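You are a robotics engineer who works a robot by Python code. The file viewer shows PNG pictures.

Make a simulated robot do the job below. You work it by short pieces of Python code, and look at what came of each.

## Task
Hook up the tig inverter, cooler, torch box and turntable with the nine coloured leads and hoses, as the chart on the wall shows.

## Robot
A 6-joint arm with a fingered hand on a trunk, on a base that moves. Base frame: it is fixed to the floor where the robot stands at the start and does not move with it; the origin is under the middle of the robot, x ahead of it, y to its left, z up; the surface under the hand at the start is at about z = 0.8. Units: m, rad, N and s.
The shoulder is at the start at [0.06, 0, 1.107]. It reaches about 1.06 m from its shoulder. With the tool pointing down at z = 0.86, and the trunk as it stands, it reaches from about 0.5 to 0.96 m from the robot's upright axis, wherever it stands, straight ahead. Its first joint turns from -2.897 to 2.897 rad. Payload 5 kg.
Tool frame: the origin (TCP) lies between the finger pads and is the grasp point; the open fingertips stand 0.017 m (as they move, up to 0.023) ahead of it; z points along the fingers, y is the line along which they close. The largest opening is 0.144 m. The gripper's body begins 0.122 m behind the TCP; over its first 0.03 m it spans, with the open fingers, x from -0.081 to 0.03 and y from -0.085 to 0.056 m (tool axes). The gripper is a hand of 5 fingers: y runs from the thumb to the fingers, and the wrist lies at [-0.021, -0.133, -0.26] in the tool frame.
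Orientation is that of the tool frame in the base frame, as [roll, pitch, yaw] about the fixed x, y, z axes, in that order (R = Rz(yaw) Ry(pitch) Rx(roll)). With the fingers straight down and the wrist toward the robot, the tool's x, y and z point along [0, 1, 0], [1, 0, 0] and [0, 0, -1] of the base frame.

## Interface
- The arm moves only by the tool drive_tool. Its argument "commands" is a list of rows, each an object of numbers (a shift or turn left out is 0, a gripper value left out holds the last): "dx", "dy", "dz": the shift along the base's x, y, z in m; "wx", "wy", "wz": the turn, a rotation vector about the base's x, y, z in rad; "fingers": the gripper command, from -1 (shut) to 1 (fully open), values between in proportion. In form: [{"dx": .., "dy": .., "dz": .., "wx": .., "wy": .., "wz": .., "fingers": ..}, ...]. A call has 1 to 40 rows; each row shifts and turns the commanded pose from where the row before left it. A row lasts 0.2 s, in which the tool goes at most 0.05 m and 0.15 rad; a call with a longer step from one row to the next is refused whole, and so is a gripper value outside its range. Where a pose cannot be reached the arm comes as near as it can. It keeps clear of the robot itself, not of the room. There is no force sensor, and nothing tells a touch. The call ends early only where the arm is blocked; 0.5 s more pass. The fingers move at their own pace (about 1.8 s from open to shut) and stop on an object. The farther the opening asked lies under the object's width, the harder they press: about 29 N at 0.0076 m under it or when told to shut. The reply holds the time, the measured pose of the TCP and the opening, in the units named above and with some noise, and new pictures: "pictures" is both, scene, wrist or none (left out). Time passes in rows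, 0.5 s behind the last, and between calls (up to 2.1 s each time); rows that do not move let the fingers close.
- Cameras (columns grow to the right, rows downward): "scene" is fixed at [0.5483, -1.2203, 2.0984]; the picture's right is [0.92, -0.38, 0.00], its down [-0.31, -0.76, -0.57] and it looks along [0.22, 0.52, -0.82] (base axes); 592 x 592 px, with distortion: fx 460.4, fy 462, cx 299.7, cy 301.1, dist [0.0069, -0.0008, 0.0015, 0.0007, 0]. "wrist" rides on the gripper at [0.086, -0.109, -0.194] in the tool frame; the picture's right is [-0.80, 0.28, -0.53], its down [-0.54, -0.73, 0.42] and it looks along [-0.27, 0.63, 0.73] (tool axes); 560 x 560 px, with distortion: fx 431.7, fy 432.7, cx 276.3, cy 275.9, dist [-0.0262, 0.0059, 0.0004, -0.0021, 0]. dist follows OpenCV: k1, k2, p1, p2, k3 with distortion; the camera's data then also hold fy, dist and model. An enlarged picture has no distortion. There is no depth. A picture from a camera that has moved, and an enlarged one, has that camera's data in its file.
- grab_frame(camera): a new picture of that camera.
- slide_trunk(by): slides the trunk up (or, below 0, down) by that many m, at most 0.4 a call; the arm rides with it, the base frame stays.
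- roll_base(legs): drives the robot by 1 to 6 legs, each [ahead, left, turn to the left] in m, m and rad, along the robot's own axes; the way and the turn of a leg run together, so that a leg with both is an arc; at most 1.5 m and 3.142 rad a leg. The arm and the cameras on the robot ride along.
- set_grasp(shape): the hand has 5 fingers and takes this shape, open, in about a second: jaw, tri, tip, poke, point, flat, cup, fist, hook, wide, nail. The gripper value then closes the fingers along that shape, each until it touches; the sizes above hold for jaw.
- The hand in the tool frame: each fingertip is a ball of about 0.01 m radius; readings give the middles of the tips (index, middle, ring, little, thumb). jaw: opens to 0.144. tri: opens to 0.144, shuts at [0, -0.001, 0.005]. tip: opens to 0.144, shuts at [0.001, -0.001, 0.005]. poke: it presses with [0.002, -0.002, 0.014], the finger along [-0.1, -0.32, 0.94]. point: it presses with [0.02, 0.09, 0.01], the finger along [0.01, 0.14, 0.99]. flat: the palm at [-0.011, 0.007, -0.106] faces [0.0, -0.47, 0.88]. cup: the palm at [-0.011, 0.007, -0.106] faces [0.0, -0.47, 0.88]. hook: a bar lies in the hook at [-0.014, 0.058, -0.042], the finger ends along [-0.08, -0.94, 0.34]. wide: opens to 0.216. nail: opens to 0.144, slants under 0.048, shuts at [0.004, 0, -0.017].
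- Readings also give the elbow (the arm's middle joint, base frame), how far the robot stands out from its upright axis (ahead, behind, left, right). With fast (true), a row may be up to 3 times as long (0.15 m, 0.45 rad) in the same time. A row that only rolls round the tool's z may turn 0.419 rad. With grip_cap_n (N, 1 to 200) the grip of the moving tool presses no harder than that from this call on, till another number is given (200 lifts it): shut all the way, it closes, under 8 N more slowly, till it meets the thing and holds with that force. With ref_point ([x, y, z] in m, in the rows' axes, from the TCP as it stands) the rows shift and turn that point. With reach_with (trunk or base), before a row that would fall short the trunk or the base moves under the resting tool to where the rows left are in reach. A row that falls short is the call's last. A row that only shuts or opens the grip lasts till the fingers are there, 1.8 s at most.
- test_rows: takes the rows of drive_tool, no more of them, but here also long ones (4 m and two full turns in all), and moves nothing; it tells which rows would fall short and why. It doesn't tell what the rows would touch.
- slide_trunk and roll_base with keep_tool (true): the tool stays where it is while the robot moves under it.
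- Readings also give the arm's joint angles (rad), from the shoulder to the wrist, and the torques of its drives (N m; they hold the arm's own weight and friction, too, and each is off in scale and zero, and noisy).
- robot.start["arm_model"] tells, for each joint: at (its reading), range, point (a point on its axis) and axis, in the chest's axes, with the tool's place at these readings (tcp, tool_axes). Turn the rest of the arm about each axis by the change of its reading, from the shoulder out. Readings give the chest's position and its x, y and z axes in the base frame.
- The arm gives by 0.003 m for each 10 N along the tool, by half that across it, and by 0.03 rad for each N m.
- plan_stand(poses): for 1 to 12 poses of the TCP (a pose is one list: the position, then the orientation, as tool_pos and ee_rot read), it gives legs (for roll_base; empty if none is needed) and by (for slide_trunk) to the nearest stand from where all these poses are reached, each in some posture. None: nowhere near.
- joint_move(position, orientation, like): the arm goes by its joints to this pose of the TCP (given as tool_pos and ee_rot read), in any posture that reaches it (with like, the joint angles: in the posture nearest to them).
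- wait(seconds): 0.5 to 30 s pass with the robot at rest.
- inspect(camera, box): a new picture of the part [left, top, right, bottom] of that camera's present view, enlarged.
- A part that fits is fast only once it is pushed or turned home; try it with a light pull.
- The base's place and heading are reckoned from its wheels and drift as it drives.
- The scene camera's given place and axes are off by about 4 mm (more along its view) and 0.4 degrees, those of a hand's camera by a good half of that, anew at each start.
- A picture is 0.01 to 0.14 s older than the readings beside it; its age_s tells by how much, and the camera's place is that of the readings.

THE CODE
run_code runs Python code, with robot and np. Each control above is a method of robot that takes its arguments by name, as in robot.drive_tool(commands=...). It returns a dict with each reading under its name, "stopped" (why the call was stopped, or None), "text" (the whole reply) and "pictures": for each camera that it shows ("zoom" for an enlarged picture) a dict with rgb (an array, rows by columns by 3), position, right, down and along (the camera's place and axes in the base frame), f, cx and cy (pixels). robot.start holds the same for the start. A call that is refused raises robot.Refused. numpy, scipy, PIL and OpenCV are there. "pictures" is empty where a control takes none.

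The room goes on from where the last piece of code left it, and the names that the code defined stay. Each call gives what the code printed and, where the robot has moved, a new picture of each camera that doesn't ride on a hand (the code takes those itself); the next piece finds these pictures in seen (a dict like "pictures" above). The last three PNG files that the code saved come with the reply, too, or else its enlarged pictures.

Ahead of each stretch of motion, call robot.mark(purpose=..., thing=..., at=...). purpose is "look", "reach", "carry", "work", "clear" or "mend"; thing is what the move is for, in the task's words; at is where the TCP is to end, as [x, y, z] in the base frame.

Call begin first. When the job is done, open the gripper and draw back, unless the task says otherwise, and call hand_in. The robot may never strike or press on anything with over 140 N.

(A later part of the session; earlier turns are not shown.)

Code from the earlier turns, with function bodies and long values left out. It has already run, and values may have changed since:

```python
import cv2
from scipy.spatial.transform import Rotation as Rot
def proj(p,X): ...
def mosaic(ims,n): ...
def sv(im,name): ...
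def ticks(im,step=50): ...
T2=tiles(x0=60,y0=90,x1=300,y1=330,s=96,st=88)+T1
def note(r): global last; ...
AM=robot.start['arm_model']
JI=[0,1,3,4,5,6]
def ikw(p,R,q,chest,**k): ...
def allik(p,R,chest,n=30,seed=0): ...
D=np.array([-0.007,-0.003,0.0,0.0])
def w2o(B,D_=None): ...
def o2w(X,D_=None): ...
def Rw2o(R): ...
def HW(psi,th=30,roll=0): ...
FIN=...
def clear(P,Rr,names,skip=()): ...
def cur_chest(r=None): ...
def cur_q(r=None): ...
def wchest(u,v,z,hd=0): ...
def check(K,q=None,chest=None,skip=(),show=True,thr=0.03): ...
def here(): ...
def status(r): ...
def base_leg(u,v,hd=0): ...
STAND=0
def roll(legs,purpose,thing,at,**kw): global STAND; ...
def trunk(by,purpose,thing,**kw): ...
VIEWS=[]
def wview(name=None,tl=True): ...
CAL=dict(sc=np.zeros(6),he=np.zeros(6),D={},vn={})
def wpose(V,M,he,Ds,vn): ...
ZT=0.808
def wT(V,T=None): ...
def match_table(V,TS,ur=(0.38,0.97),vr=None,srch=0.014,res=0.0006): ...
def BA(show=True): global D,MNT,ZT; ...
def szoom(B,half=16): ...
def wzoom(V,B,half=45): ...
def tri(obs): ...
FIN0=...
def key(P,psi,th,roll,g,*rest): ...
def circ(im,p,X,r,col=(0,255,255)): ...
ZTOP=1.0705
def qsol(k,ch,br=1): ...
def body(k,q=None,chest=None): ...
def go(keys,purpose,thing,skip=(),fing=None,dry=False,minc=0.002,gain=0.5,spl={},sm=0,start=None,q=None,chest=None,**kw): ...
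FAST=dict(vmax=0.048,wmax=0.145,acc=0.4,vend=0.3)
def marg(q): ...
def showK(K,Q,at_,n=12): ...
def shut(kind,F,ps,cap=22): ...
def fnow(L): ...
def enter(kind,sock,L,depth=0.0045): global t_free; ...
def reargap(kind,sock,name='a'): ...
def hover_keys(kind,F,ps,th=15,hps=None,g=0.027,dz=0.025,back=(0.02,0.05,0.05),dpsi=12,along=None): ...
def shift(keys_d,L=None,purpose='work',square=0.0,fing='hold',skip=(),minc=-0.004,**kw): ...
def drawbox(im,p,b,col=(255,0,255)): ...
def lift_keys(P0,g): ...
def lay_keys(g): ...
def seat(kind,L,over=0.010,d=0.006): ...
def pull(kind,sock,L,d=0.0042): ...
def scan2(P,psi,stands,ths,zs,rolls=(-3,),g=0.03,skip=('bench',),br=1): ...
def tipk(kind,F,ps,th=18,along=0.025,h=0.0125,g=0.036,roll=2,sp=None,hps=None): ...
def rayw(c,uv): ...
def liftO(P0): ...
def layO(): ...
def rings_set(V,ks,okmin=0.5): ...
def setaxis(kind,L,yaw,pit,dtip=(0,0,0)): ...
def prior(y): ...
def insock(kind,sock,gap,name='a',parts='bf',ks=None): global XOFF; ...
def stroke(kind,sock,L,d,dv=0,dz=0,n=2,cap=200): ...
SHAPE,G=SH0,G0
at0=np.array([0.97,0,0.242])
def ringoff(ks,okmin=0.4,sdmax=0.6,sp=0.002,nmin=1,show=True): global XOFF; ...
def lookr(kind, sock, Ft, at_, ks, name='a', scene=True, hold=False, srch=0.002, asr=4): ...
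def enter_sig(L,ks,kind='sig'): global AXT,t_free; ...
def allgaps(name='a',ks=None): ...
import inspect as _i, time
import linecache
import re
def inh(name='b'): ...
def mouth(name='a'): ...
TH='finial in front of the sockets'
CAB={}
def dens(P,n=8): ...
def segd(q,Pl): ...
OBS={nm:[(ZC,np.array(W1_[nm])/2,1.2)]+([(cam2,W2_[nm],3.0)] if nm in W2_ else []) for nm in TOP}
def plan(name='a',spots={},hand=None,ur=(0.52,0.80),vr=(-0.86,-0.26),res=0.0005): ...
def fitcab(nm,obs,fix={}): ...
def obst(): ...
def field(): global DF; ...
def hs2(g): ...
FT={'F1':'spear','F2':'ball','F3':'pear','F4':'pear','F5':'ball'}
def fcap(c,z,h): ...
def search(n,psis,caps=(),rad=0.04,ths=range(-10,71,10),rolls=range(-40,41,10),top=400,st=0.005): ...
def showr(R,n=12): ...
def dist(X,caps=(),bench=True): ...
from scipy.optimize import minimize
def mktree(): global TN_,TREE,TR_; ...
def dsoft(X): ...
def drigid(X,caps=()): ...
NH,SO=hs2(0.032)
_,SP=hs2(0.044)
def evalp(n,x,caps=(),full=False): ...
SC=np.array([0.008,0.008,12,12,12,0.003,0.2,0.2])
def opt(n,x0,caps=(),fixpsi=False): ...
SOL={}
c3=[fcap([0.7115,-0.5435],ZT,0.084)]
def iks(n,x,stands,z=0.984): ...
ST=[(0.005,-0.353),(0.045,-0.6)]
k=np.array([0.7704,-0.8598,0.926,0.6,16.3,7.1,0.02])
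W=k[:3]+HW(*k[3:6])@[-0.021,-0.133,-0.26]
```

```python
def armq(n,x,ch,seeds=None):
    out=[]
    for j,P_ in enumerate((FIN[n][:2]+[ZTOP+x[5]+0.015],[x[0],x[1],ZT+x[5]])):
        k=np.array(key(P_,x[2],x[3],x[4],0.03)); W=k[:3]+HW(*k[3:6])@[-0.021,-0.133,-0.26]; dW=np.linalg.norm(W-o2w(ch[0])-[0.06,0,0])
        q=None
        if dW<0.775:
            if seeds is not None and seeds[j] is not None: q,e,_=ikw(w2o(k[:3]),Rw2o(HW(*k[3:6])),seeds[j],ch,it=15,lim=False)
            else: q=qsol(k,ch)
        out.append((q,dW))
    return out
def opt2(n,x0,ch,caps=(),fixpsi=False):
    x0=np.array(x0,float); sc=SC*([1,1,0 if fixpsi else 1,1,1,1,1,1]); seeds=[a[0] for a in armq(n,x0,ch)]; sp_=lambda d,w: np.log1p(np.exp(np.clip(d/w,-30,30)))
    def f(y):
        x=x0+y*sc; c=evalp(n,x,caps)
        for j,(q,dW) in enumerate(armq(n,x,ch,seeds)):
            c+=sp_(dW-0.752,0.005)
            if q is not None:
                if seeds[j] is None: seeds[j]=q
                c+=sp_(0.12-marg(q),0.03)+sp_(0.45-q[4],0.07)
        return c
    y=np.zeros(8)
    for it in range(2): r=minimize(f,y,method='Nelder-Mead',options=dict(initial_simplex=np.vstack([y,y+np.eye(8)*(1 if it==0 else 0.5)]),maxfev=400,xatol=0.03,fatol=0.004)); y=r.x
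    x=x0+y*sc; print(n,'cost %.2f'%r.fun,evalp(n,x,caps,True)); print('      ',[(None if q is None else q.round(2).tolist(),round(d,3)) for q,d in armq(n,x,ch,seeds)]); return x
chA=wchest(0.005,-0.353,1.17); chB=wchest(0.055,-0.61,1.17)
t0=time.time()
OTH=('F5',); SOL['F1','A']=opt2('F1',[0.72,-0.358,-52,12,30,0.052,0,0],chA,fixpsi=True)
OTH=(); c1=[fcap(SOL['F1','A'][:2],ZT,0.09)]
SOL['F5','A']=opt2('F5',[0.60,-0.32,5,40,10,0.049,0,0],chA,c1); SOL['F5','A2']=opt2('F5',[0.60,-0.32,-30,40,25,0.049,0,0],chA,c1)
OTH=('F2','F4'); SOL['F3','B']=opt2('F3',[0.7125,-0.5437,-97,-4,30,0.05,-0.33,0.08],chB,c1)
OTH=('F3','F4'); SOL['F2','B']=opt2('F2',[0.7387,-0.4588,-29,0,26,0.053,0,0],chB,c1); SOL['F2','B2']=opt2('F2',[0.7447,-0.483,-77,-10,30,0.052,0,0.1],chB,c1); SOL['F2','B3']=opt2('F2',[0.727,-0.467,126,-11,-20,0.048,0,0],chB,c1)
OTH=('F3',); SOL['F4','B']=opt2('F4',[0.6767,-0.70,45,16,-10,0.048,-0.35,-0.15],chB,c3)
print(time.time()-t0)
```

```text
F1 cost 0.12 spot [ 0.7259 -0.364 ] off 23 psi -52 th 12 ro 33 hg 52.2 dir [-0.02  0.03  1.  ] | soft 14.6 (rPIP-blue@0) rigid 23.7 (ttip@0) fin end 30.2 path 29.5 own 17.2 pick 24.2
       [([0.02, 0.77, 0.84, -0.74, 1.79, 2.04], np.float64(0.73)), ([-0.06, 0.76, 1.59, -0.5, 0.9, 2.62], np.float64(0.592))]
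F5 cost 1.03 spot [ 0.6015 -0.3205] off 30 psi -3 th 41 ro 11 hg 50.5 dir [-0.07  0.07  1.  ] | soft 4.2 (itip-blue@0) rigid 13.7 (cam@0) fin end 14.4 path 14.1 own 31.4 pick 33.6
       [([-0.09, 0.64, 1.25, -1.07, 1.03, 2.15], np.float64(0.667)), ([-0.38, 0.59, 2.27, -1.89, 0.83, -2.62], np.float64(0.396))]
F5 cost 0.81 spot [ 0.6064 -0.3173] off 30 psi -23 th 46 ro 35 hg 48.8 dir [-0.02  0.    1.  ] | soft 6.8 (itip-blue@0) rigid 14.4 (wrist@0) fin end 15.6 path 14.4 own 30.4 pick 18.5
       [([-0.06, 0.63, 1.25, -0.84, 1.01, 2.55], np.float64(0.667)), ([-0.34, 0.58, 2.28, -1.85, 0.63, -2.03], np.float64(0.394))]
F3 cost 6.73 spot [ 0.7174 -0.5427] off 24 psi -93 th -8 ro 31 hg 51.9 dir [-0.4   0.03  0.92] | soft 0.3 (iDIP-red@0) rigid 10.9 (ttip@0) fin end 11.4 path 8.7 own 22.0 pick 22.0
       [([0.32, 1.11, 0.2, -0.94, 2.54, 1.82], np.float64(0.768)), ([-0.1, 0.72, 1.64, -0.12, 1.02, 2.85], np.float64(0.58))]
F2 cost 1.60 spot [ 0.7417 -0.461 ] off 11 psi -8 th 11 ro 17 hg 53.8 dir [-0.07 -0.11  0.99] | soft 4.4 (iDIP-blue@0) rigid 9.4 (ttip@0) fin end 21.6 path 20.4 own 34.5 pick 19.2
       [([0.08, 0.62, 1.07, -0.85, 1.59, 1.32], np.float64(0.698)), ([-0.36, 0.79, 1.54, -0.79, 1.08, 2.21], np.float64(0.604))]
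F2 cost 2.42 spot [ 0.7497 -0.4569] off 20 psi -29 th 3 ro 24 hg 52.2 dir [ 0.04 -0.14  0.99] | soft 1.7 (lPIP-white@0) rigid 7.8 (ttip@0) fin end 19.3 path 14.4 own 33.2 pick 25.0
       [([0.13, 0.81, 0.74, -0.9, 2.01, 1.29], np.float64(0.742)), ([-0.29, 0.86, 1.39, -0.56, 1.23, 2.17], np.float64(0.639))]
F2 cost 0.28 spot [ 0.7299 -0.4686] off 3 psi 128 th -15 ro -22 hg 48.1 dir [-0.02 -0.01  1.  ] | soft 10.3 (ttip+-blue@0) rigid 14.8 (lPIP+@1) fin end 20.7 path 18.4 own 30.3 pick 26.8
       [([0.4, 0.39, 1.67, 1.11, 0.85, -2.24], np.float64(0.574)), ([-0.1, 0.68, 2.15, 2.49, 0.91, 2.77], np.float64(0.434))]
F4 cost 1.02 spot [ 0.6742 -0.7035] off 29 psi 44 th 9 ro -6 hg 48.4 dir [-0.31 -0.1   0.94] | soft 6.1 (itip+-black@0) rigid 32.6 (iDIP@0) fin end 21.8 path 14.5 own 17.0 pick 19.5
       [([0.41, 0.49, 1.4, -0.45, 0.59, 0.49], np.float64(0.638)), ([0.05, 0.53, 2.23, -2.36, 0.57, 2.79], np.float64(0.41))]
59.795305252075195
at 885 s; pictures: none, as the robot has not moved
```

```python
def armpath(n,x,ch,seed=None,N=6):
    A=np.array(FIN[n][:2]+[ZTOP+x[5]+0.012]); B=np.array([x[0],x[1],ZT+x[5]]); M=np.array([B[0]-0.02,B[1],1.10]); Rw=HW(*x[2:5]); Ro=Rw2o(Rw); Q=[]
    dW=np.linalg.norm(A+Rw@(np.array([-0.021,-0.133,-0.26])-G)-o2w(ch[0])-[0.06,0,0])
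    if dW>0.772: return None,dW
    q=seed if seed is not None else qsol(np.array(key(A,*x[2:5],0.03)),ch)
    if q is None: return None,dW
    for P_ in [A,(A+M)/2,M]+[M+(B-M)*t for t in (0.25,0.5,0.75,1)]:
        q,e,_=ikw(w2o(P_-Rw@G),Ro,q,ch,it=20,lim=False); Q.append(q)
    return np.array(Q),dW
def opt3(n,x0,ch,caps=(),fixpsi=False,fev=300):
    x0=np.array(x0,float); sc=SC*([1,1,0 if fixpsi else 1,1,1,1,1,1]); Q0,_=armpath(n,x0,ch); seed=[None if Q0 is None else Q0[0]]; sp_=lambda d,w: np.log1p(np.exp(np.clip(d/w,-30,30)))
    def f(y):
        x=x0+y*sc; c=evalp(n,x,caps); Q,dW=armpath(n,x,ch,seed[0]); c+=sp_(dW-0.757,0.004)
        if Q is None: return c+10
        if seed[0] is None: seed[0]=Q[0]
        return c+sp_(0.09-min(marg(q) for q in Q),0.02)+sp_(0.4-Q[:,4].min(),0.06)
    y=np.zeros(8)
    for it in range(2): r=minimize(f,y,method='Nelder-Mead',options=dict(initial_simplex=np.vstack([y,y+np.eye(8)*(1 if it==0 else 0.5)]),maxfev=fev,xatol=0.03,fatol=0.004)); y=r.x
    x=x0+y*sc; print(n,'cost %.2f'%r.fun,evalp(n,x,caps,True)); Q,dW=armpath(n,x,ch,seed[0]); print('      dW %.3f'%dW,None if Q is None else (Q[0].round(2),Q[-1].round(2),'q5min',Q[:,4].min().round(2))); return x
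chB=wchest(0.058,-0.675,1.17); t0=time.time()
OTH=(); SOL['F5','B']=opt3('F5',[0.605,-0.317,60,10,-10,0.048,0,0],chB,c1); SOL['F5','A']=opt3('F5',[0.612,-0.314,105,10,0,0.048,0,0],chA,c1)
OTH=('F3',); SOL['F4','B']=opt3('F4',[0.675,-0.703,48,8,-3,0.048,-0.3,-0.1],chB)
OTH=('F3',); SOL['F2','B']=opt3('F2',[0.7417,-0.461,-8,11,17,0.053,-0.07,-0.1],chB,c1); c2=[fcap(SOL['F2','B'][:2],ZT,0.063)]
OTH=(); SOL['F3','B']=opt3('F3',[0.715,-0.543,-92,-4,30,0.051,-0.35,0.05],chB,c1+c2)
print(time.time()-t0)
```

```text
F5 cost 0.32 spot [ 0.6122 -0.316 ] off 28 psi 74 th 9 ro -34 hg 48.0 dir [-0.04  0.1   0.99] | soft 12.4 (itip-blue@0) rigid 44.5 (tbase@12) fin end 14.9 path 14.0 own 30.2 pick 20.8
      dW 0.592 (array([-0.5 ,  0.53,  1.59, -1.96,  0.73,  2.01]), array([-1.01,  0.85,  2.02, -2.26,  1.35,  2.62]), 'q5min', np.float64(0.73))
F5 cost 0.21 spot [ 0.6123 -0.3161] off 28 psi 112 th 15 ro -14 hg 47.5 dir [-0.04  0.11  0.99] | soft 17.7 (itip-blue@0) rigid 43.1 (rPIP@0) fin end 14.8 path 13.9 own 29.9 pick 30.1
      dW 0.731 (array([ 0.29,  0.89,  0.83,  0.58,  1.14, -1.28]), array([ 0.28,  0.64,  2.15,  1.72,  0.87, -2.66]), 'q5min', np.float64(0.8))
F4 cost 0.64 spot [ 0.6743 -0.7016] off 28 psi 44 th 12 ro -6 hg 48.1 dir [-0.27 -0.14  0.95] | soft 7.1 (itip+-black@0) rigid 33.0 (iDIP@0) fin end 23.6 path 15.2 own 17.9 pick 19.5
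      dW 0.610 (array([ 0.33,  0.41,  1.52, -0.51,  0.56,  0.66]), array([-0.09,  0.52,  2.25, -2.26,  0.61,  2.82]), 'q5min', np.float64(0.52))
F2 cost 1.58 spot [ 0.7384 -0.4603] off 9 psi -6 th 11 ro 17 hg 54.0 dir [-0.04 -0.09  0.99] | soft 4.5 (iDIP-blue@0) rigid 10.1 (cam@0) fin end 19.1 path 18.0 own 34.7 pick 17.5
      dW 0.688 (array([-0.01,  0.59,  1.13, -0.85,  1.57,  1.39]), array([-0.46,  0.83,  1.47, -0.78,  1.12,  2.22]), 'q5min', np.float64(1.12))
F3 cost 3.34 spot [ 0.7139 -0.5423] off 27 psi -100 th -15 ro 33 hg 52.2 dir [-0.39  0.05  0.92] | soft -0.3 (tPP-grey@0) rigid 15.0 (ttip@0) fin end 11.3 path 8.3 own 22.9 pick 23.4
      dW 0.742 (array([ 0.28,  0.82,  0.73, -0.51,  2.08,  2.2 ]), array([-0.17,  0.69,  1.7 ,  0.08,  0.92,  2.86]), 'q5min', np.float64(0.92))
60.01780366897583
at 885 s; pictures: none, as the robot has not moved
```

```python
def fin_model(kind,c,yaw,z0,P=None):
    # wire model: base box, flange, head profile
    R2=Rot.from_euler('z',yaw,degrees=True).as_matrix(); sq_=lambda h,z: np.array([[h,h,0],[-h,h,0],[-h,-h,0],[h,-h,0],[h,h,0]])@R2.T+[c[0],c[1],z0+z]
    Ls=[sq_(FG['hb'],0),sq_(FG['hf'],FG['zf']),sq_(FG['hf'],FG['zf']-0.003)]; t=np.linspace(0,2*np.pi,30)
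    if kind=='spear': Ls+=[sq_(FG['hs'],FG['zs']),sq_(0.001,FG['ts'])]
    else:
        Ls+=[np.c_[c[0]+FG['r']*np.cos(t),c[1]+FG['r']*np.sin(t),np.full(30,z0+FG['zc'])]]
        if kind=='pear': Ls+=[sq_(0.001,FG['tp'])]
    return Ls
FG=dict(hb=0.0095,hf=0.0115,zf=0.030,hs=0.0095,zs=0.047,ts=0.09,r=0.0128,zc=0.0475,tp=0.084)
def showfin(n,cams,c=None,yaw=None,z0=None,sz=420):
    c=FIN[n][:2] if c is None else c; yaw=FIN0[n][1] if yaw is None else yaw; z0=FIN[n][2] if z0 is None else z0; ims=[]
    for p in cams:
        im=np.array(p['rgb']); im=np.clip(im*(1.6 if n=='F1' else 1.1),0,255).astype(np.uint8)
        for Lk in fin_model(FT[n],c,yaw,z0): cv2.polylines(im,[(proj(p,Lk)*4).round().astype(np.int32)],False,(0,255,255),1,cv2.LINE_AA,2)
        if FT[n]!='spear': circ(im,p,[c[0],c[1],z0+FG['zc']],FG['r'],(255,0,255))
        ims.append(cv2.resize(im,(sz,sz)))
    return ims
V=wview(tl=False); VIEWS.pop(); ims=[]; ims2=[]
for n in ('F1','F5','F2','F3','F4'):
    B_=[FIN[n][0],FIN[n][1],1.112]; i=len(VIEWS); VIEWS.append(V); a=wzoom(V,B_,int(432*0.055/np.linalg.norm(np.array(B_)-wT(V,[V['w']])[0]['position']))); VIEWS.pop(); s_,w_=showfin(n,[szoom(B_,17),a],sz=380); ims.append(s_); ims2.append(w_)
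sv(mosaic(ims+ims2,5),'a')
```

```text
at 889 s; pictures: a.png
```

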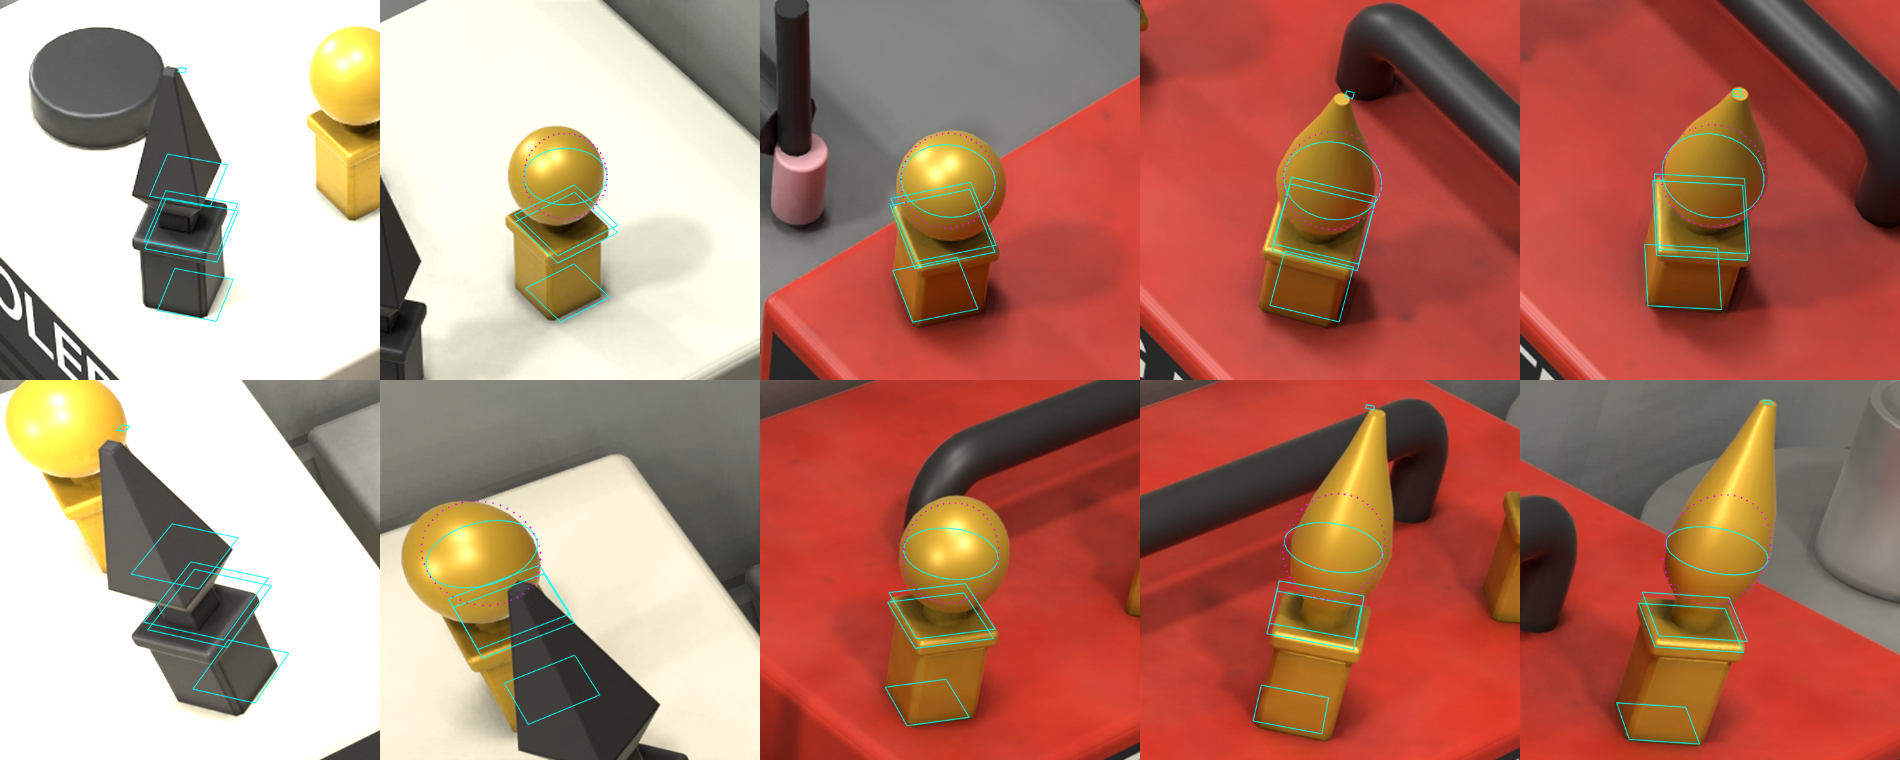

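```python
PT={'F1':((172,71),(111,66)),'F5':((177,176),(91,181)),'F2':((191,185),(195,174)),'F3':((202,99),(238,32)),'F4':((220,94),(248,23))}; CAMS={}
for n in PT:
    B_=[FIN[n][0],FIN[n][1],1.112]; VIEWS.append(V); a=wzoom(V,B_,int(432*0.055/np.linalg.norm(np.array(B_)-wT(V,[V['w']])[0]['position']))); VIEWS.pop(); s_=szoom(B_,17); CAMS[n]=(s_,a)
    X,r=tri([(s_,np.array(PT[n][0])*592/380),(a,np.array(PT[n][1])*560/380)]); print(n,X.round(4),'h',(X[2]-ZTOP).round(4),r); PT[n]=X
for n in PT: FIN[n][:2]=[float(PT[n][0]),float(PT[n][1])]
FG=dict(hb=0.0103,hf=0.012,zf=0.029,hs=0.0108,zs=0.046,ts=0.089,r=0.0145,zc=0.047,tp=0.083)
ims=[showfin(n,CAMS[n],sz=380) for n in PT]; sv(mosaic([i[0] for i in ims]+[i[1] for i in ims],5),'a')
```

```text
F1 [ 0.8192 -0.4059  1.1576] h 0.0871 [0.0, 0.0]
F5 [ 0.8891 -0.4022  1.1171] h 0.0466 [0.0004, 0.0004]
F2 [ 0.8258 -0.7295  1.1174] h 0.0469 [0.0001, 0.0001]
F3 [ 0.8234 -0.825   1.1544] h 0.0839 [0.0002, 0.0002]
F4 [ 0.8263 -0.9256  1.1542] h 0.0837 [0.0002, 0.0002]
at 892 s; pictures: a.png
```

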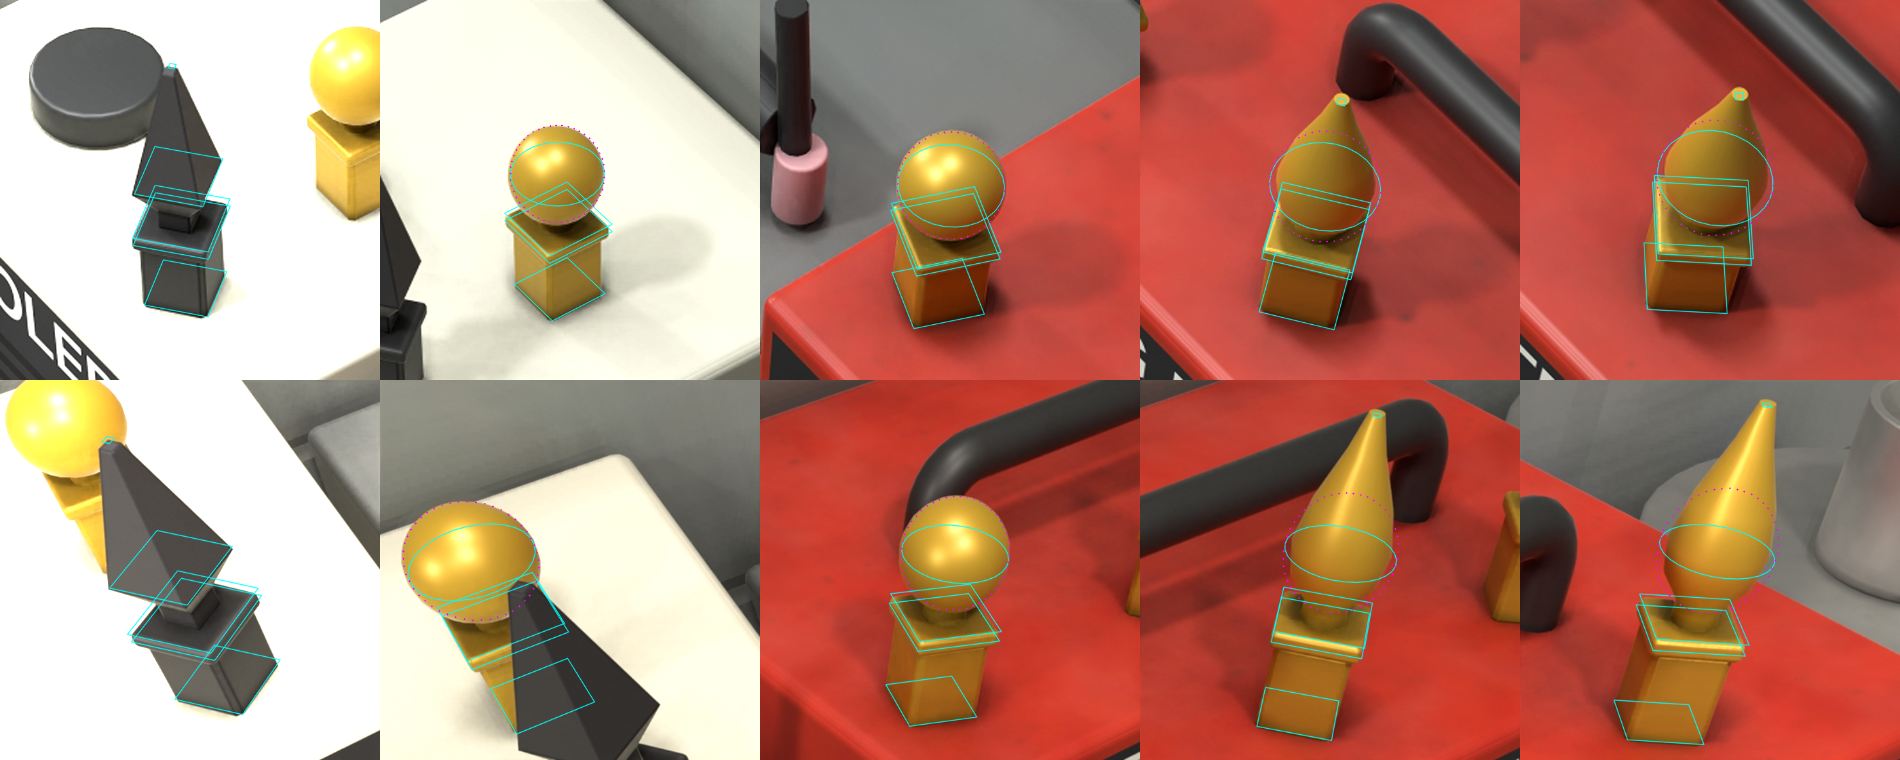

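```python
FS={'ball':np.array([(0.010,0.014),(0.025,0.016),(0.047,0.0147)]),'pear':np.array([(0.010,0.014),(0.025,0.016),(0.046,0.0133),(0.062,0.009),(0.078,0.004)]),'spear':np.array([(0.010,0.014),(0.025,0.016),(0.048,0.015),(0.065,0.009),(0.083,0.004)])}
HG={'F1':0.052,'F2':0.048,'F3':0.049,'F4':0.047,'F5':0.047}; GOP={'ball':0.035,'pear':0.032,'spear':0.028}; ROM={'F1':8,'F2':17,'F3':26,'F4':15,'F5':17}
_evalp=evalp
def evalp(n,x,caps=(),full=False):
    global SO,SP
    SO=HS_[FT[n]][0]; SP=HS_[FT[n]][1]; r=_evalp(n,x,caps,full)
    return r if full else r+np.log1p(np.exp((abs(x[4])-ROM[n])/2.5))*0.5+0.5*((x[5]-HG[n])/0.004)**2
HS_={k:(hs2(g)[1],hs2(g+0.012)[1]) for k,g in GOP.items()}
t0=time.time()
OTH=('F5',); SOL['F1','A']=opt3('F1',[0.713,-0.363,128,-25,-2,0.052,0,0],chA,fixpsi=True); SOL['F1','B']=opt3('F1',[0.713,-0.363,128,-25,-2,0.052,0,0],chB,fixpsi=True); c1=[fcap(SOL['F1','A'][:2],ZT,0.09)]
OTH=(); SOL['F5','B']=opt3('F5',[0.611,-0.316,80,5,-15,0.047,0,0],chB,c1); SOL['F5','A']=opt3('F5',[0.612,-0.314,112,15,-10,0.047,0,0],chA,c1)
print(time.time()-t0)
```

```text
Traceback (most recent call last):
  File "code11", line 31, in allik
    q,e,s=ikw(p,R,q,chest,it=60,lim=False); q=(q+np.pi)%(2*np.pi)-np.pi
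          ~~~^^^^^^^^^^^^^^^^^^^^^^^^^^^^^
  File "code11", line 26, in ikw
    def ikw(p,R,q,chest,**k): return ik(chest[1].T@(p-chest[0]),chest[1].T@R,q,**k)
                                     ~~^^^^^^^^^^^^^^^^^^^^^^^^^^^^^^^^^^^^^^^^^^^^
  File "code11", line 17, in ik
    t,Rc,P,A=fk(q,True); e=np.r_[p-t,0.3*rv(R@Rc.T)]
             ~~^^^^^^^^
  File "code11", line 10, in fk
    P.append(R@PT[i]+p); A.append(R@AX[i]); Ri=rod(AX[i],q[i]-Q0[i]); p=p+R@(PT[i]-Ri@PT[i]); R=R@Ri
               ~~^^^
KeyError: 0
at 892 s; pictures: none, as the robot has not moved
```

```python
t0=time.time()
OTH=('F2','F3'); SOL['F4','B']=opt3('F4',[0.6743,-0.7016,44,12,-6,0.047,-0.27,-0.14],chB)
OTH=('F3',); SOL['F2','B']=opt3('F2',[0.7384,-0.4603,-6,11,15,0.05,-0.04,-0.1],chB,c1); SOL['F2','B2']=opt3('F2',[0.724,-0.47,122,-8,-12,0.048,-0.04,-0.0],chB,c1); c2=[fcap(SOL['F2','B'][:2],ZT,0.063)]
OTH=(); SOL['F3','B']=opt3('F3',[0.711,-0.542,-98,-8,26,0.05,-0.35,0.05],chB,c1+c2)
chC=wchest(0.058,-0.72,1.178); SOL['F3','C']=opt3('F3',[0.711,-0.542,-98,-8,26,0.05,-0.35,0.05],chC,c1+c2)
print(time.time()-t0)
```

```text
Traceback (most recent call last):
  File "code11", line 31, in allik
    q,e,s=ikw(p,R,q,chest,it=60,lim=False); q=(q+np.pi)%(2*np.pi)-np.pi
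          ~~~^^^^^^^^^^^^^^^^^^^^^^^^^^^^^
  File "code11", line 26, in ikw
    def ikw(p,R,q,chest,**k): return ik(chest[1].T@(p-chest[0]),chest[1].T@R,q,**k)
                                     ~~^^^^^^^^^^^^^^^^^^^^^^^^^^^^^^^^^^^^^^^^^^^^
  File "code11", line 17, in ik
    t,Rc,P,A=fk(q,True); e=np.r_[p-t,0.3*rv(R@Rc.T)]
             ~~^^^^^^^^
  File "code11", line 10, in fk
    P.append(R@PT[i]+p); A.append(R@AX[i]); Ri=rod(AX[i],q[i]-Q0[i]); p=p+R@(PT[i]-Ri@PT[i]); R=R@Ri
               ~~^^^
KeyError: 0
at 892 s; pictures: none, as the robot has not moved
```

```python
FPT=PT
s=''.join(linecache.getlines('code11')); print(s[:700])
new={'TOP','ENDS','CR','W1_','W2_','C0','CAB','OBS','COL','GO','GR_','GN','DF','FB','FS','FT','HG','DIRS','RES','TREE','TR_','TN_','PLC','LO','HI','MG','NH','SO','SP','SS','SC','OTH','SOL','ST','FG','PT','CAMS','GOP','ROM','HS_','VC','TS','ZC','cam2','dist','dens','segd','search','opt','plan','obst','field','src','L_','cam','ims','via','keys','kh','ks','tf','dt','tq','Pv','stands'}
import types
def names(c):
    o=set(c.co_names)
    for k_ in c.co_consts:
        if isinstance(k_,types.CodeType): o|=names(k_)
    return o
for nm,f_ in list(globals().items()):
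    if isinstance(f_,types.FunctionType) and f_.__code__.co_filename.startswith('code') and int(f_.__code__.co_filename[4:])<302:
        c=names(f_.__code__)&new
        if c: print(nm,f_.__code__.co_filename,c)
```

```text
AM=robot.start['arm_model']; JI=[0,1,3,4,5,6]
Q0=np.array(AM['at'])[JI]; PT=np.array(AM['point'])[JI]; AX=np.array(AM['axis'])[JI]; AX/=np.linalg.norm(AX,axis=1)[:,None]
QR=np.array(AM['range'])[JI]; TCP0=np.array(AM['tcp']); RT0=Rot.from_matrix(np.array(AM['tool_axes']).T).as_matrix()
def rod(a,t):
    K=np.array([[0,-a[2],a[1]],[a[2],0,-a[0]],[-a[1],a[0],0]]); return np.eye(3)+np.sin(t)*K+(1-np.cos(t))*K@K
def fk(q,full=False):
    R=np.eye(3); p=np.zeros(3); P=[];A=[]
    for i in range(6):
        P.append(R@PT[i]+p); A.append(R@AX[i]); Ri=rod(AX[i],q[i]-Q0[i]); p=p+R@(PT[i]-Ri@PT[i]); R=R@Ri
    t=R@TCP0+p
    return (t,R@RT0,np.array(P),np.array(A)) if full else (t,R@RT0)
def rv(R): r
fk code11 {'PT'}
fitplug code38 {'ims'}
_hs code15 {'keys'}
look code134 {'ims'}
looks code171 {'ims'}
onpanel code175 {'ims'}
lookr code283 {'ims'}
at 892 s; pictures: none, as the robot has not moved
```

```python
PT=np.array(AM['point'])[JI]
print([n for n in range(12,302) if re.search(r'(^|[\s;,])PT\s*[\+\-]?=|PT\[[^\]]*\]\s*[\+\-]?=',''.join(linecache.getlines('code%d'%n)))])
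print(check([np.array(here())])[0].round(3),cur_q().round(3))
t0=time.time()
OTH=('F5',); SOL['F1','A']=opt3('F1',[0.713,-0.363,128,-25,-2,0.052,0,0],chA,fixpsi=True); SOL['F1','B']=opt3('F1',[0.713,-0.363,128,-25,-2,0.052,0,0],chB,fixpsi=True); c1=[fcap(SOL['F1','A'][:2],ZT,0.09)]
OTH=(); SOL['F5','B']=opt3('F5',[0.611,-0.316,80,5,-15,0.047,0,0],chB,c1); SOL['F5','A']=opt3('F5',[0.612,-0.314,112,15,-10,0.047,0,0],chA,c1)
print(time.time()-t0)
```

```text
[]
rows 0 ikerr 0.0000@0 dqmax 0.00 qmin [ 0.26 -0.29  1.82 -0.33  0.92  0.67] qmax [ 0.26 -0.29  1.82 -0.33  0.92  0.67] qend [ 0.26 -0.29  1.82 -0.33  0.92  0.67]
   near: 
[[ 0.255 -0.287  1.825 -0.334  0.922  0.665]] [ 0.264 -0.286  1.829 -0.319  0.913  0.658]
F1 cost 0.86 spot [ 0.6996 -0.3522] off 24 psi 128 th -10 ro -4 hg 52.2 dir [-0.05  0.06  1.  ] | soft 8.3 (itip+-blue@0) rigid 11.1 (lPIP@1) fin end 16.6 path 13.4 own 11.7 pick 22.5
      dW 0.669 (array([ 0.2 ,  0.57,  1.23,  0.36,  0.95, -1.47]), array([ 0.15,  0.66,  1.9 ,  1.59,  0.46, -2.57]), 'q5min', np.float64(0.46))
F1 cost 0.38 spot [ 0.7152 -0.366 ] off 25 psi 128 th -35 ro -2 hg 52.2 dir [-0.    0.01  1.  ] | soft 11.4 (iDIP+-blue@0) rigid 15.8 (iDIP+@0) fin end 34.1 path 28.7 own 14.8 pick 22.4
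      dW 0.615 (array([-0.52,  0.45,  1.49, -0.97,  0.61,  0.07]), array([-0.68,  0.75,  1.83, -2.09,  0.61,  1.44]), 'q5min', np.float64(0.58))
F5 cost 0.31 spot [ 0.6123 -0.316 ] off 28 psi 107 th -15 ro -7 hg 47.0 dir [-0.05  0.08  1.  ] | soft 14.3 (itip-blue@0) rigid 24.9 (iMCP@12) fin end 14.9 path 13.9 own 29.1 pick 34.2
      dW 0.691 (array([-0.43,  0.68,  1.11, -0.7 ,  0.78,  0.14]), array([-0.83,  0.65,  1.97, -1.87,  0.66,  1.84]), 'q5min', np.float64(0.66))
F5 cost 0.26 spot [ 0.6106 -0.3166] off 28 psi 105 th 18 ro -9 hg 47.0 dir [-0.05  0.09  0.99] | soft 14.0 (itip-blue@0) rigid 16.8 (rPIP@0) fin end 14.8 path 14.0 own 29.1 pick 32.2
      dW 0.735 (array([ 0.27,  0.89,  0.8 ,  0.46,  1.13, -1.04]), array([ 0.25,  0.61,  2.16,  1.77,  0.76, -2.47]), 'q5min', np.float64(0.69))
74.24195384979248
at 892 s; pictures: none, as the robot has not moved
```

```python
t0=time.time()
OTH=('F2','F3'); SOL['F4','B']=opt3('F4',[0.6743,-0.7016,44,12,-6,0.047,-0.27,-0.14],chB)
OTH=('F3',); SOL['F2','B']=opt3('F2',[0.7384,-0.4603,-6,11,15,0.05,-0.04,-0.1],chB,c1); SOL['F2','B2']=opt3('F2',[0.724,-0.47,122,-8,-12,0.048,-0.04,-0.0],chB,c1); c2=[fcap(SOL['F2','B'][:2],ZT,0.063)]
OTH=(); SOL['F3','B']=opt3('F3',[0.711,-0.542,-98,-8,26,0.05,-0.35,0.05],chB,c1+c2)
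chC=wchest(0.058,-0.72,1.178); SOL['F3','C']=opt3('F3',[0.711,-0.542,-98,-8,26,0.05,-0.35,0.05],chC,c1+c2)
print(time.time()-t0)
```

```text
F4 cost 0.66 spot [ 0.6742 -0.7015] off 28 psi 44 th 12 ro -6 hg 47.2 dir [-0.29 -0.12  0.95] | soft 7.1 (tPP+-white@0) rigid 32.9 (iDIP@0) fin end 24.1 path 15.4 own 17.4 pick 19.1
      dW 0.611 (array([ 0.33,  0.42,  1.52, -0.51,  0.56,  0.65]), array([-0.09,  0.53,  2.25, -2.26,  0.6 ,  2.82]), 'q5min', np.float64(0.52))
F2 cost 2.41 spot [ 0.7379 -0.4615] off 8 psi -2 th 15 ro 14 hg 50.4 dir [ 0.1  -0.04  0.99] | soft 1.9 (ttip-red@0) rigid 8.6 (cam@0) fin end 18.7 path 18.2 own 31.5 pick 15.3
      dW 0.666 (array([-0.03,  0.53,  1.25, -0.86,  1.43,  1.47]), array([-0.49,  0.82,  1.53, -0.88,  1.07,  2.31]), 'q5min', np.float64(1.07))
F2 cost 1.49 spot [ 0.7153 -0.4699] off 18 psi 133 th -3 ro -12 hg 48.5 dir [-0.    0.01  1.  ] | soft 4.9 (ttip+-blue@0) rigid 9.1 (lPIP@0) fin end 12.0 path 10.8 own 30.5 pick 29.3
      dW 0.637 (array([ 0.31,  0.51,  1.4 ,  0.63,  1.09, -1.84]), array([-0.15,  0.66,  2.  ,  2.03,  0.58, -2.84]), 'q5min', np.float64(0.47))
F3 cost 4.35 spot [ 0.714  -0.5414] off 27 psi -98 th -13 ro 31 hg 50.8 dir [-0.36  0.02  0.93] | soft -0.0 (tPP+-grey@0) rigid 12.8 (ttip@0) fin end 11.2 path 8.2 own 21.5 pick 23.2
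      dW 0.750 (array([ 0.26,  0.87,  0.65, -0.6 ,  2.19,  2.14]), array([-0.17,  0.72,  1.64,  0.01,  1.  ,  2.87]), 'q5min', np.float64(1.0))
F3 cost 4.36 spot [ 0.7112 -0.5419] off 29 psi -95 th -13 ro 29 hg 51.4 dir [-0.31  0.04  0.95] | soft -0.8 (tPP+-grey@0) rigid 13.6 (ttip@0) fin end 11.8 path 8.4 own 22.2 pick 22.4
      dW 0.750 (array([ 0.2 ,  0.88,  0.65, -0.63,  2.24,  2.13]), array([-0.24,  0.78,  1.57,  0.  ,  1.06,  2.88]), 'q5min', np.float64(1.06))
73.94424438476562
at 892 s; pictures: none, as the robot has not moved
```

```python
trunk(0.186,'reach',TH,keep_tool=True); print(last['trunk travel left (down, up)'])
P=np.array(here()[:3]); roll([base_leg(0.056,-0.679,0)],'reach',TH,P+[0.051,-0.326,0]); XOFF=np.zeros(6)
D[1]-=0.0035; CAL['D'][STAND]=D.copy()
V=wview('b'); match_table(V,T2,srch=0.012,vr=(-1.28,-0.5)); rings_set(V,['t_switch','t_gas','t_cold','t_power','i_pump','i_trigger','i_auto','i_minus','i_gas','i_purge','u_start','u_earth']); BA(); status(last); VD=V
```

```text
t 895.1 stopped None tcp [ 0.601  -0.4613  1.173 ] ang [35.8 31.2  0.1] gap 0.1326 q [ 0.26 -0.22  2.24 -0.27  0.37  0.92] tq [  0.01 -14.16 -18.12  -0.38  -2.33  -0.07] chest [ 0.003 -0.352  1.17 ]
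[-0.579, 0.011]
t 897.6 stopped None tcp [ 0.659  -0.7848  1.1725] ang [36.2 31.3  0.1] gap 0.1326 q [ 0.26 -0.23  2.23 -0.27  0.37  0.92] tq [ -0.34 -13.61 -18.15  -0.3   -2.39  -0.06] chest [ 0.061 -0.681  1.169]
[0.215, -0.6601, 0.249]
few 0
   t_gas [0.  3.6 4. ] 0.0147 0.78 0.06 True
   t_power [0.  3.8 4.6] 0.0149 0.72 0.15 True
   i_pump [0.  4.8 4. ] 0.0147 0.71 0.02 True
   i_trigger [0.  5.6 3.9] 0.0147 0.72 0.03 True
   i_auto [0.  6.6 4.1] 0.0147 0.72 0.03 True
   i_minus [0.  4.5 4.7] 0.0149 0.39 0.11 False
   i_gas [0.  5.4 4.9] 0.0147 0.82 0.11 True
   i_purge [0.  6.5 4.5] 0.015 0.42 0.25 False
   u_start [ 0.  -4.2 15.4] 0.0152 0.0 nan False
   u_earth [ 0. -8.  8.] 0.0152 0.0 nan False
rms 0.45 views 27 scene [12.7  7.3 -9.3  0.5  2.5  0.4] 
he [ 1.2  2.   0.2  1.6 -3.5  0.6] +- [0.5 0.3 1.  0.5 0.4 0.8] D [-6.  -9.4  0.  -1.8] rows 0.8596 0.9346 ZT 0.7999 +- 0.0011 span 0.8847
t 897.6 stopped None tcp [ 0.6572 -0.7856  1.1725] ang [36.2 31.3  0.1] gap 0.1326 q [ 0.26 -0.23  2.23 -0.27  0.37  0.92] tq [ -0.34 -13.61 -18.15  -0.3   -2.39  -0.06] chest [ 0.059 -0.682  1.169]
at 905 s; pictures: scene, b.png
```

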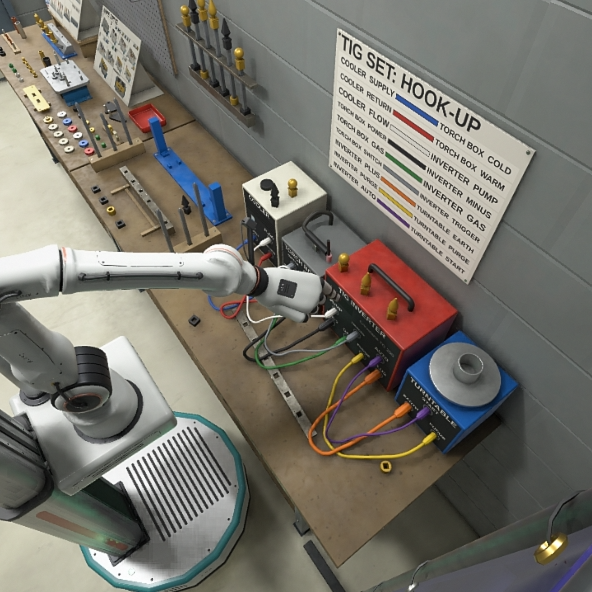

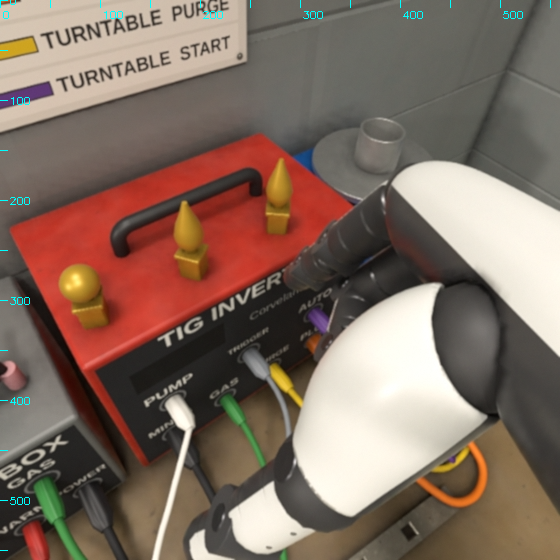

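```python
z=robot.inspect(camera='wrist',box=[0,260,300,560])['pictures']['zoom']; ZD=wT(VD,[z])[0]
im=cv2.resize(np.array(z['rgb']),(1120,1120),interpolation=cv2.INTER_CUBIC)
for nm in CAB:
    for u,v in proj(ZD,CAB[nm])*2: cv2.circle(im,(int(u),int(v)),2,(255,0,255),-1)
for n in ('F2','F3'):
    for Lk in fin_model(FT[n],FIN[n][:2],FIN0[n][1],ZTOP): cv2.polylines(im,[(proj(ZD,Lk)*2*4).round().astype(np.int32)],False,(0,255,255),1,cv2.LINE_AA,2)
sv(ticks(im),'a')
```

```text
at 907 s; pictures: a.png
```

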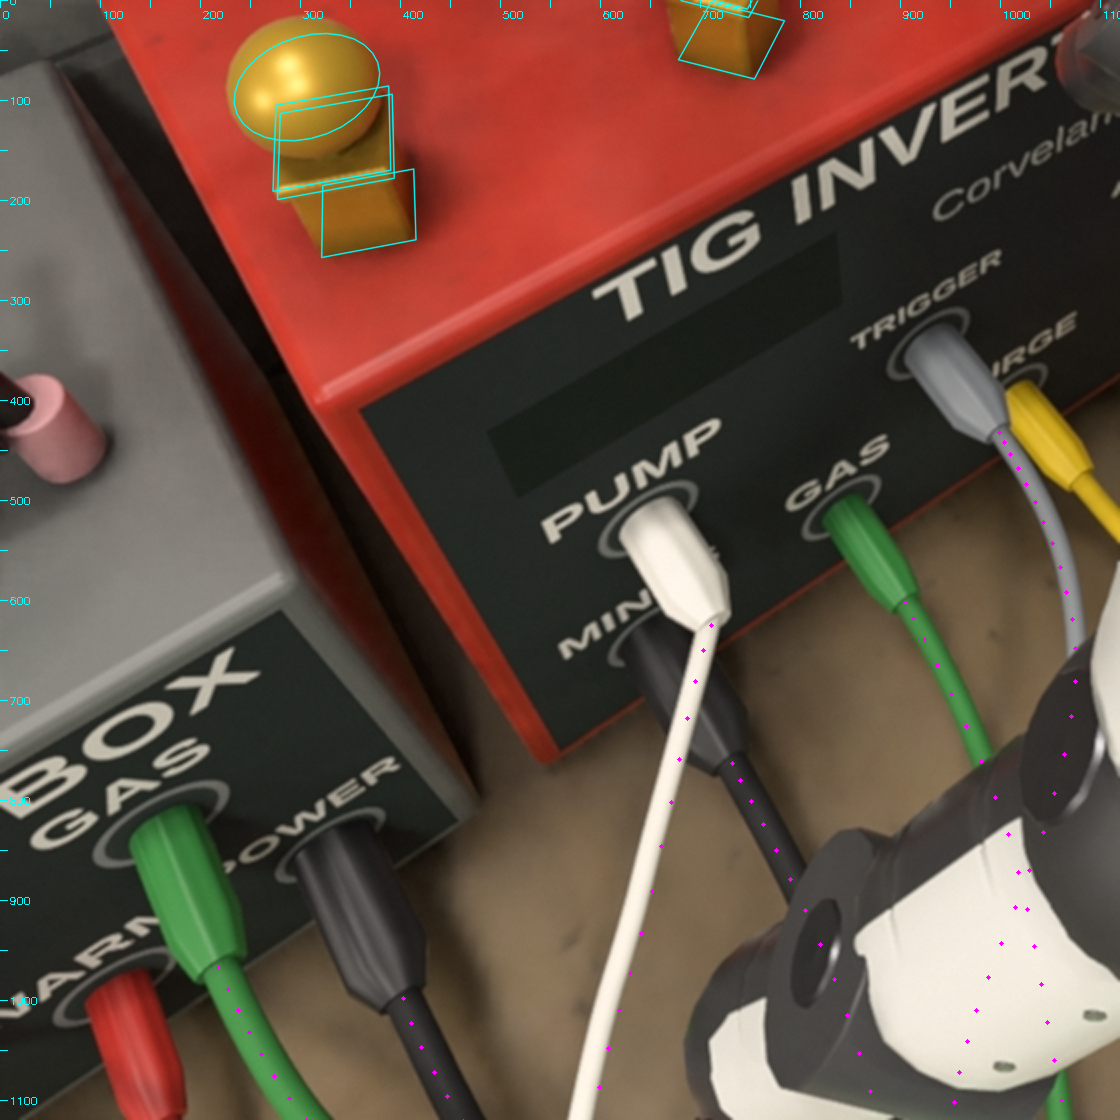

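```python
OBS['white'].append((ZD,np.array([(709,625),(692,690),(672,770),(650,850),(628,930),(606,1005),(590,1065),(579,1118)])/2,1.2)); fitcab('white',OBS['white'],{13:0.902})
mktree(); chB=cur_chest(); OTH=('F2','F3'); SOL['F4','B']=opt3('F4',SOL['F4','B'],chB,fev=200)
def placed(ex=None): return [fcap(f,f[2],f[3]) for k,f in FIN.items() if k!=ex and k!='F6']
def cabcheck(K,n=None,held=None,show=True):
    # held: pinch height above the finial's foot
    Kd=np.array([np.interp(np.linspace(0,len(K)-1,3*len(K)),np.arange(len(K)),K[:,j]) for j in range(7)]).T; b={'soft':(9,),'rigid':(9,),'fin':(9,)}; caps=placed(n)
    for i,k in enumerate(Kd):
        nn,S_=hs2(k[6]); Rw=HW(*k[3:6]); X=k[:3]+S_[:,:3]@Rw.T; d,c=dsoft(X); d=d-S_[:,3]; j=d.argmin(); b['soft']=min(b['soft'],(d[j],nn[j],c[j],i//3))
        d=drigid(X,caps)-S_[:,3]; j=d.argmin(); b['rigid']=min(b['rigid'],(d[j],nn[j],'',i//3))
        if held:
            fs=FS[FT[n]]; Xf=k[:3]+Rw@G+np.outer(fs[:,0]-held,[0,0,1]); d,c=dsoft(Xf); d=d-fs[:,1]; d2=drigid(Xf,caps)-fs[:,1]
            if Xf[0,2]>1.079: d2[0]+=0.004
            if i>6: d=np.minimum(d,d2)
            j=d.argmin(); b['fin']=min(b['fin'],(d[j],str(j),c[j],i//3))
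    if show: print('   cables:',', '.join('%s %.1f (%s %s@%d)'%(k_,v[0]*1e3,*v[1:]) for k_,v in b.items() if v[0]<9))
    return b
def pickkeys(n,x,g=0.046,up=0.05):
    P_=np.array(FIN[n][:2]+[ZTOP+x[5]]); Rw=HW(*x[2:5]); a=-Rw[:,2]; a=a*0.5+np.array([0,0,0.5]); a-=Rw[:,1]*np.dot(a,Rw[:,1]); a/=np.linalg.norm(a)
    return [key(P_+up*a,*x[2:5],g,0.035),key(P_+0.012*a,*x[2:5],g,0.018),key(P_,*x[2:5],g,0.008)]
FN='F4'; x=SOL[FN,'B']
keys=[key([0.75,-0.89,1.205],42,17,-4,0.046)]+pickkeys(FN,x)
K=go(keys,'reach',TH,skip=[FN],spl=FAST,dry=True); showK(K,go.Q,at0,n=6); cabcheck(K,FN)
```

```text
white rms 0.61 len 0.531
    (0.746,-0.410,0.934) (0.723,-0.412,0.933) (0.701,-0.419,0.928) (0.681,-0.432,0.920) (0.662,-0.452,0.906) (0.645,-0.477,0.885) (0.627,-0.504,0.867) (0.608,-0.532,0.857) (0.591,-0.563,0.855) (0.582,-0.591,0.859) (0.587,-0.612,0.865) (0.605,-0.625,0.876) (0.624,-0.637,0.888) (0.645,-0.657,0.900) (0.674,-0.676,0.905) (0.697,-0.701,0.910) (0.724,-0.732,0.923) (0.747,-0.758,0.934)
F4 cost 0.57 spot [ 0.6747 -0.7015] off 28 psi 45 th 11 ro -6 hg 47.2 dir [-0.24 -0.12  0.96] | soft 7.5 (tPP+-white@0) rigid 32.2 (iDIP@0) fin end 24.2 path 16.1 own 17.4 pick 18.7
      dW 0.608 (array([ 0.33,  0.41,  1.53, -0.5 ,  0.56,  0.63]), array([-0.1 ,  0.52,  2.25, -2.26,  0.6 ,  2.81]), 'q5min', np.float64(0.51))
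rows 11 ikerr 0.0000@0 dqmax 0.15 qmin [ 0.26 -0.23  1.51 -0.51  0.37  0.56] qmax [ 0.34  0.41  2.24 -0.28  0.63  0.94] qend [ 0.33  0.41  1.54 -0.51  0.53  0.66]
   near: handle 0.018(itip@11)
      [ 0.657 -0.786  1.172] [36. 31.  0.] pin [0.77 0.56 0.3 ] [ 0.26 -0.23  2.24 -0.28  0.37  0.94]
      [ 0.689 -0.822  1.185] [38. 26. -1.] pin [0.76 0.61 0.21] [ 0.3  -0.11  2.07 -0.28  0.46  0.77]
      [ 0.745 -0.884  1.202] [42. 18. -4.] pin [0.74 0.67 0.07] [ 0.34  0.1   1.77 -0.36  0.6   0.59]
      [ 0.797 -0.916  1.183] [44. 13. -5.] pin [ 0.72  0.69 -0.02] [ 0.34  0.29  1.57 -0.44  0.63  0.56]
      [ 0.82  -0.927  1.154] [45. 11. -6.] pin [ 0.71  0.7  -0.04] [ 0.33  0.38  1.51 -0.48  0.6   0.59]
      [ 0.824 -0.927  1.129] [45. 11. -6.] pin [ 0.71  0.7  -0.04] [ 0.33  0.41  1.54 -0.5   0.54  0.64]
      [ 0.825 -0.927  1.122] [45. 11. -6.] pin [ 0.71  0.7  -0.04] [ 0.33  0.41  1.54 -0.51  0.53  0.66]
   cables: soft 180.0 (ttip grey@11), rigid 18.0 (itip @11)
at 907 s; pictures: none, as the robot has not moved
```

```python
go(keys,'reach',TH,skip=[FN],spl=FAST)
def fview(n,c=None,z0=None,name='a',yaw=None,tips=True):
    c=FIN[n][:2] if c is None else c; z0=FIN[n][2] if z0 is None else z0; B_=[c[0],c[1],z0+0.04]; V=wview(tl=False); w=wT(V,[V['w']])[0]; a=wzoom(V,B_,int(432*0.06/np.linalg.norm(np.array(B_)-w['position']))); pw,Rw,_,_=wpose(V,MNT,CAL['he'],D,np.zeros(6)); VIEWS.pop()
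    s_=szoom(B_,18); ims=showfin(n,[s_,a],c,yaw,z0,sz=600); t=np.array(last['fingertips'])[[0,4]]; mid=pw+Rw@t.mean(0)
    print('   tips middle - finial axis mm',((mid-[c[0],c[1],z0])*1000).round(1),'in tool',(Rw.T@(mid-[c[0],c[1],mid[2]])*1000).round(1)); sv(mosaic(ims,2),name); fview.cams=(s_,a); return mid
mid=fview(FN)
```

```text
rows 11 ikerr 0.0000@0 dqmax 0.15 qmin [ 0.26 -0.23  1.51 -0.51  0.37  0.56] qmax [ 0.34  0.41  2.24 -0.28  0.63  0.94] qend [ 0.33  0.41  1.54 -0.51  0.53  0.66]
   near: handle 0.018(itip@11)
t 911.8 stopped None tcp [ 0.8251 -0.927   1.1219] ang [44.7 11.2 -5.8] gap 0.0448 q [ 0.33  0.41  1.54 -0.51  0.53  0.66] tq [  0.04 -28.76 -17.78  -0.68  -2.2    0.03] chest [ 0.059 -0.682  1.17 ]
   err mm [ 0.4 -0.3  0. ] deg [-0.25  0.05 -0.12]
   tips middle - finial axis mm [-1.6 -0.4 46.4] in tool [-1.4 -0.8 -0.4]
at 912 s; pictures: scene, a.png
```

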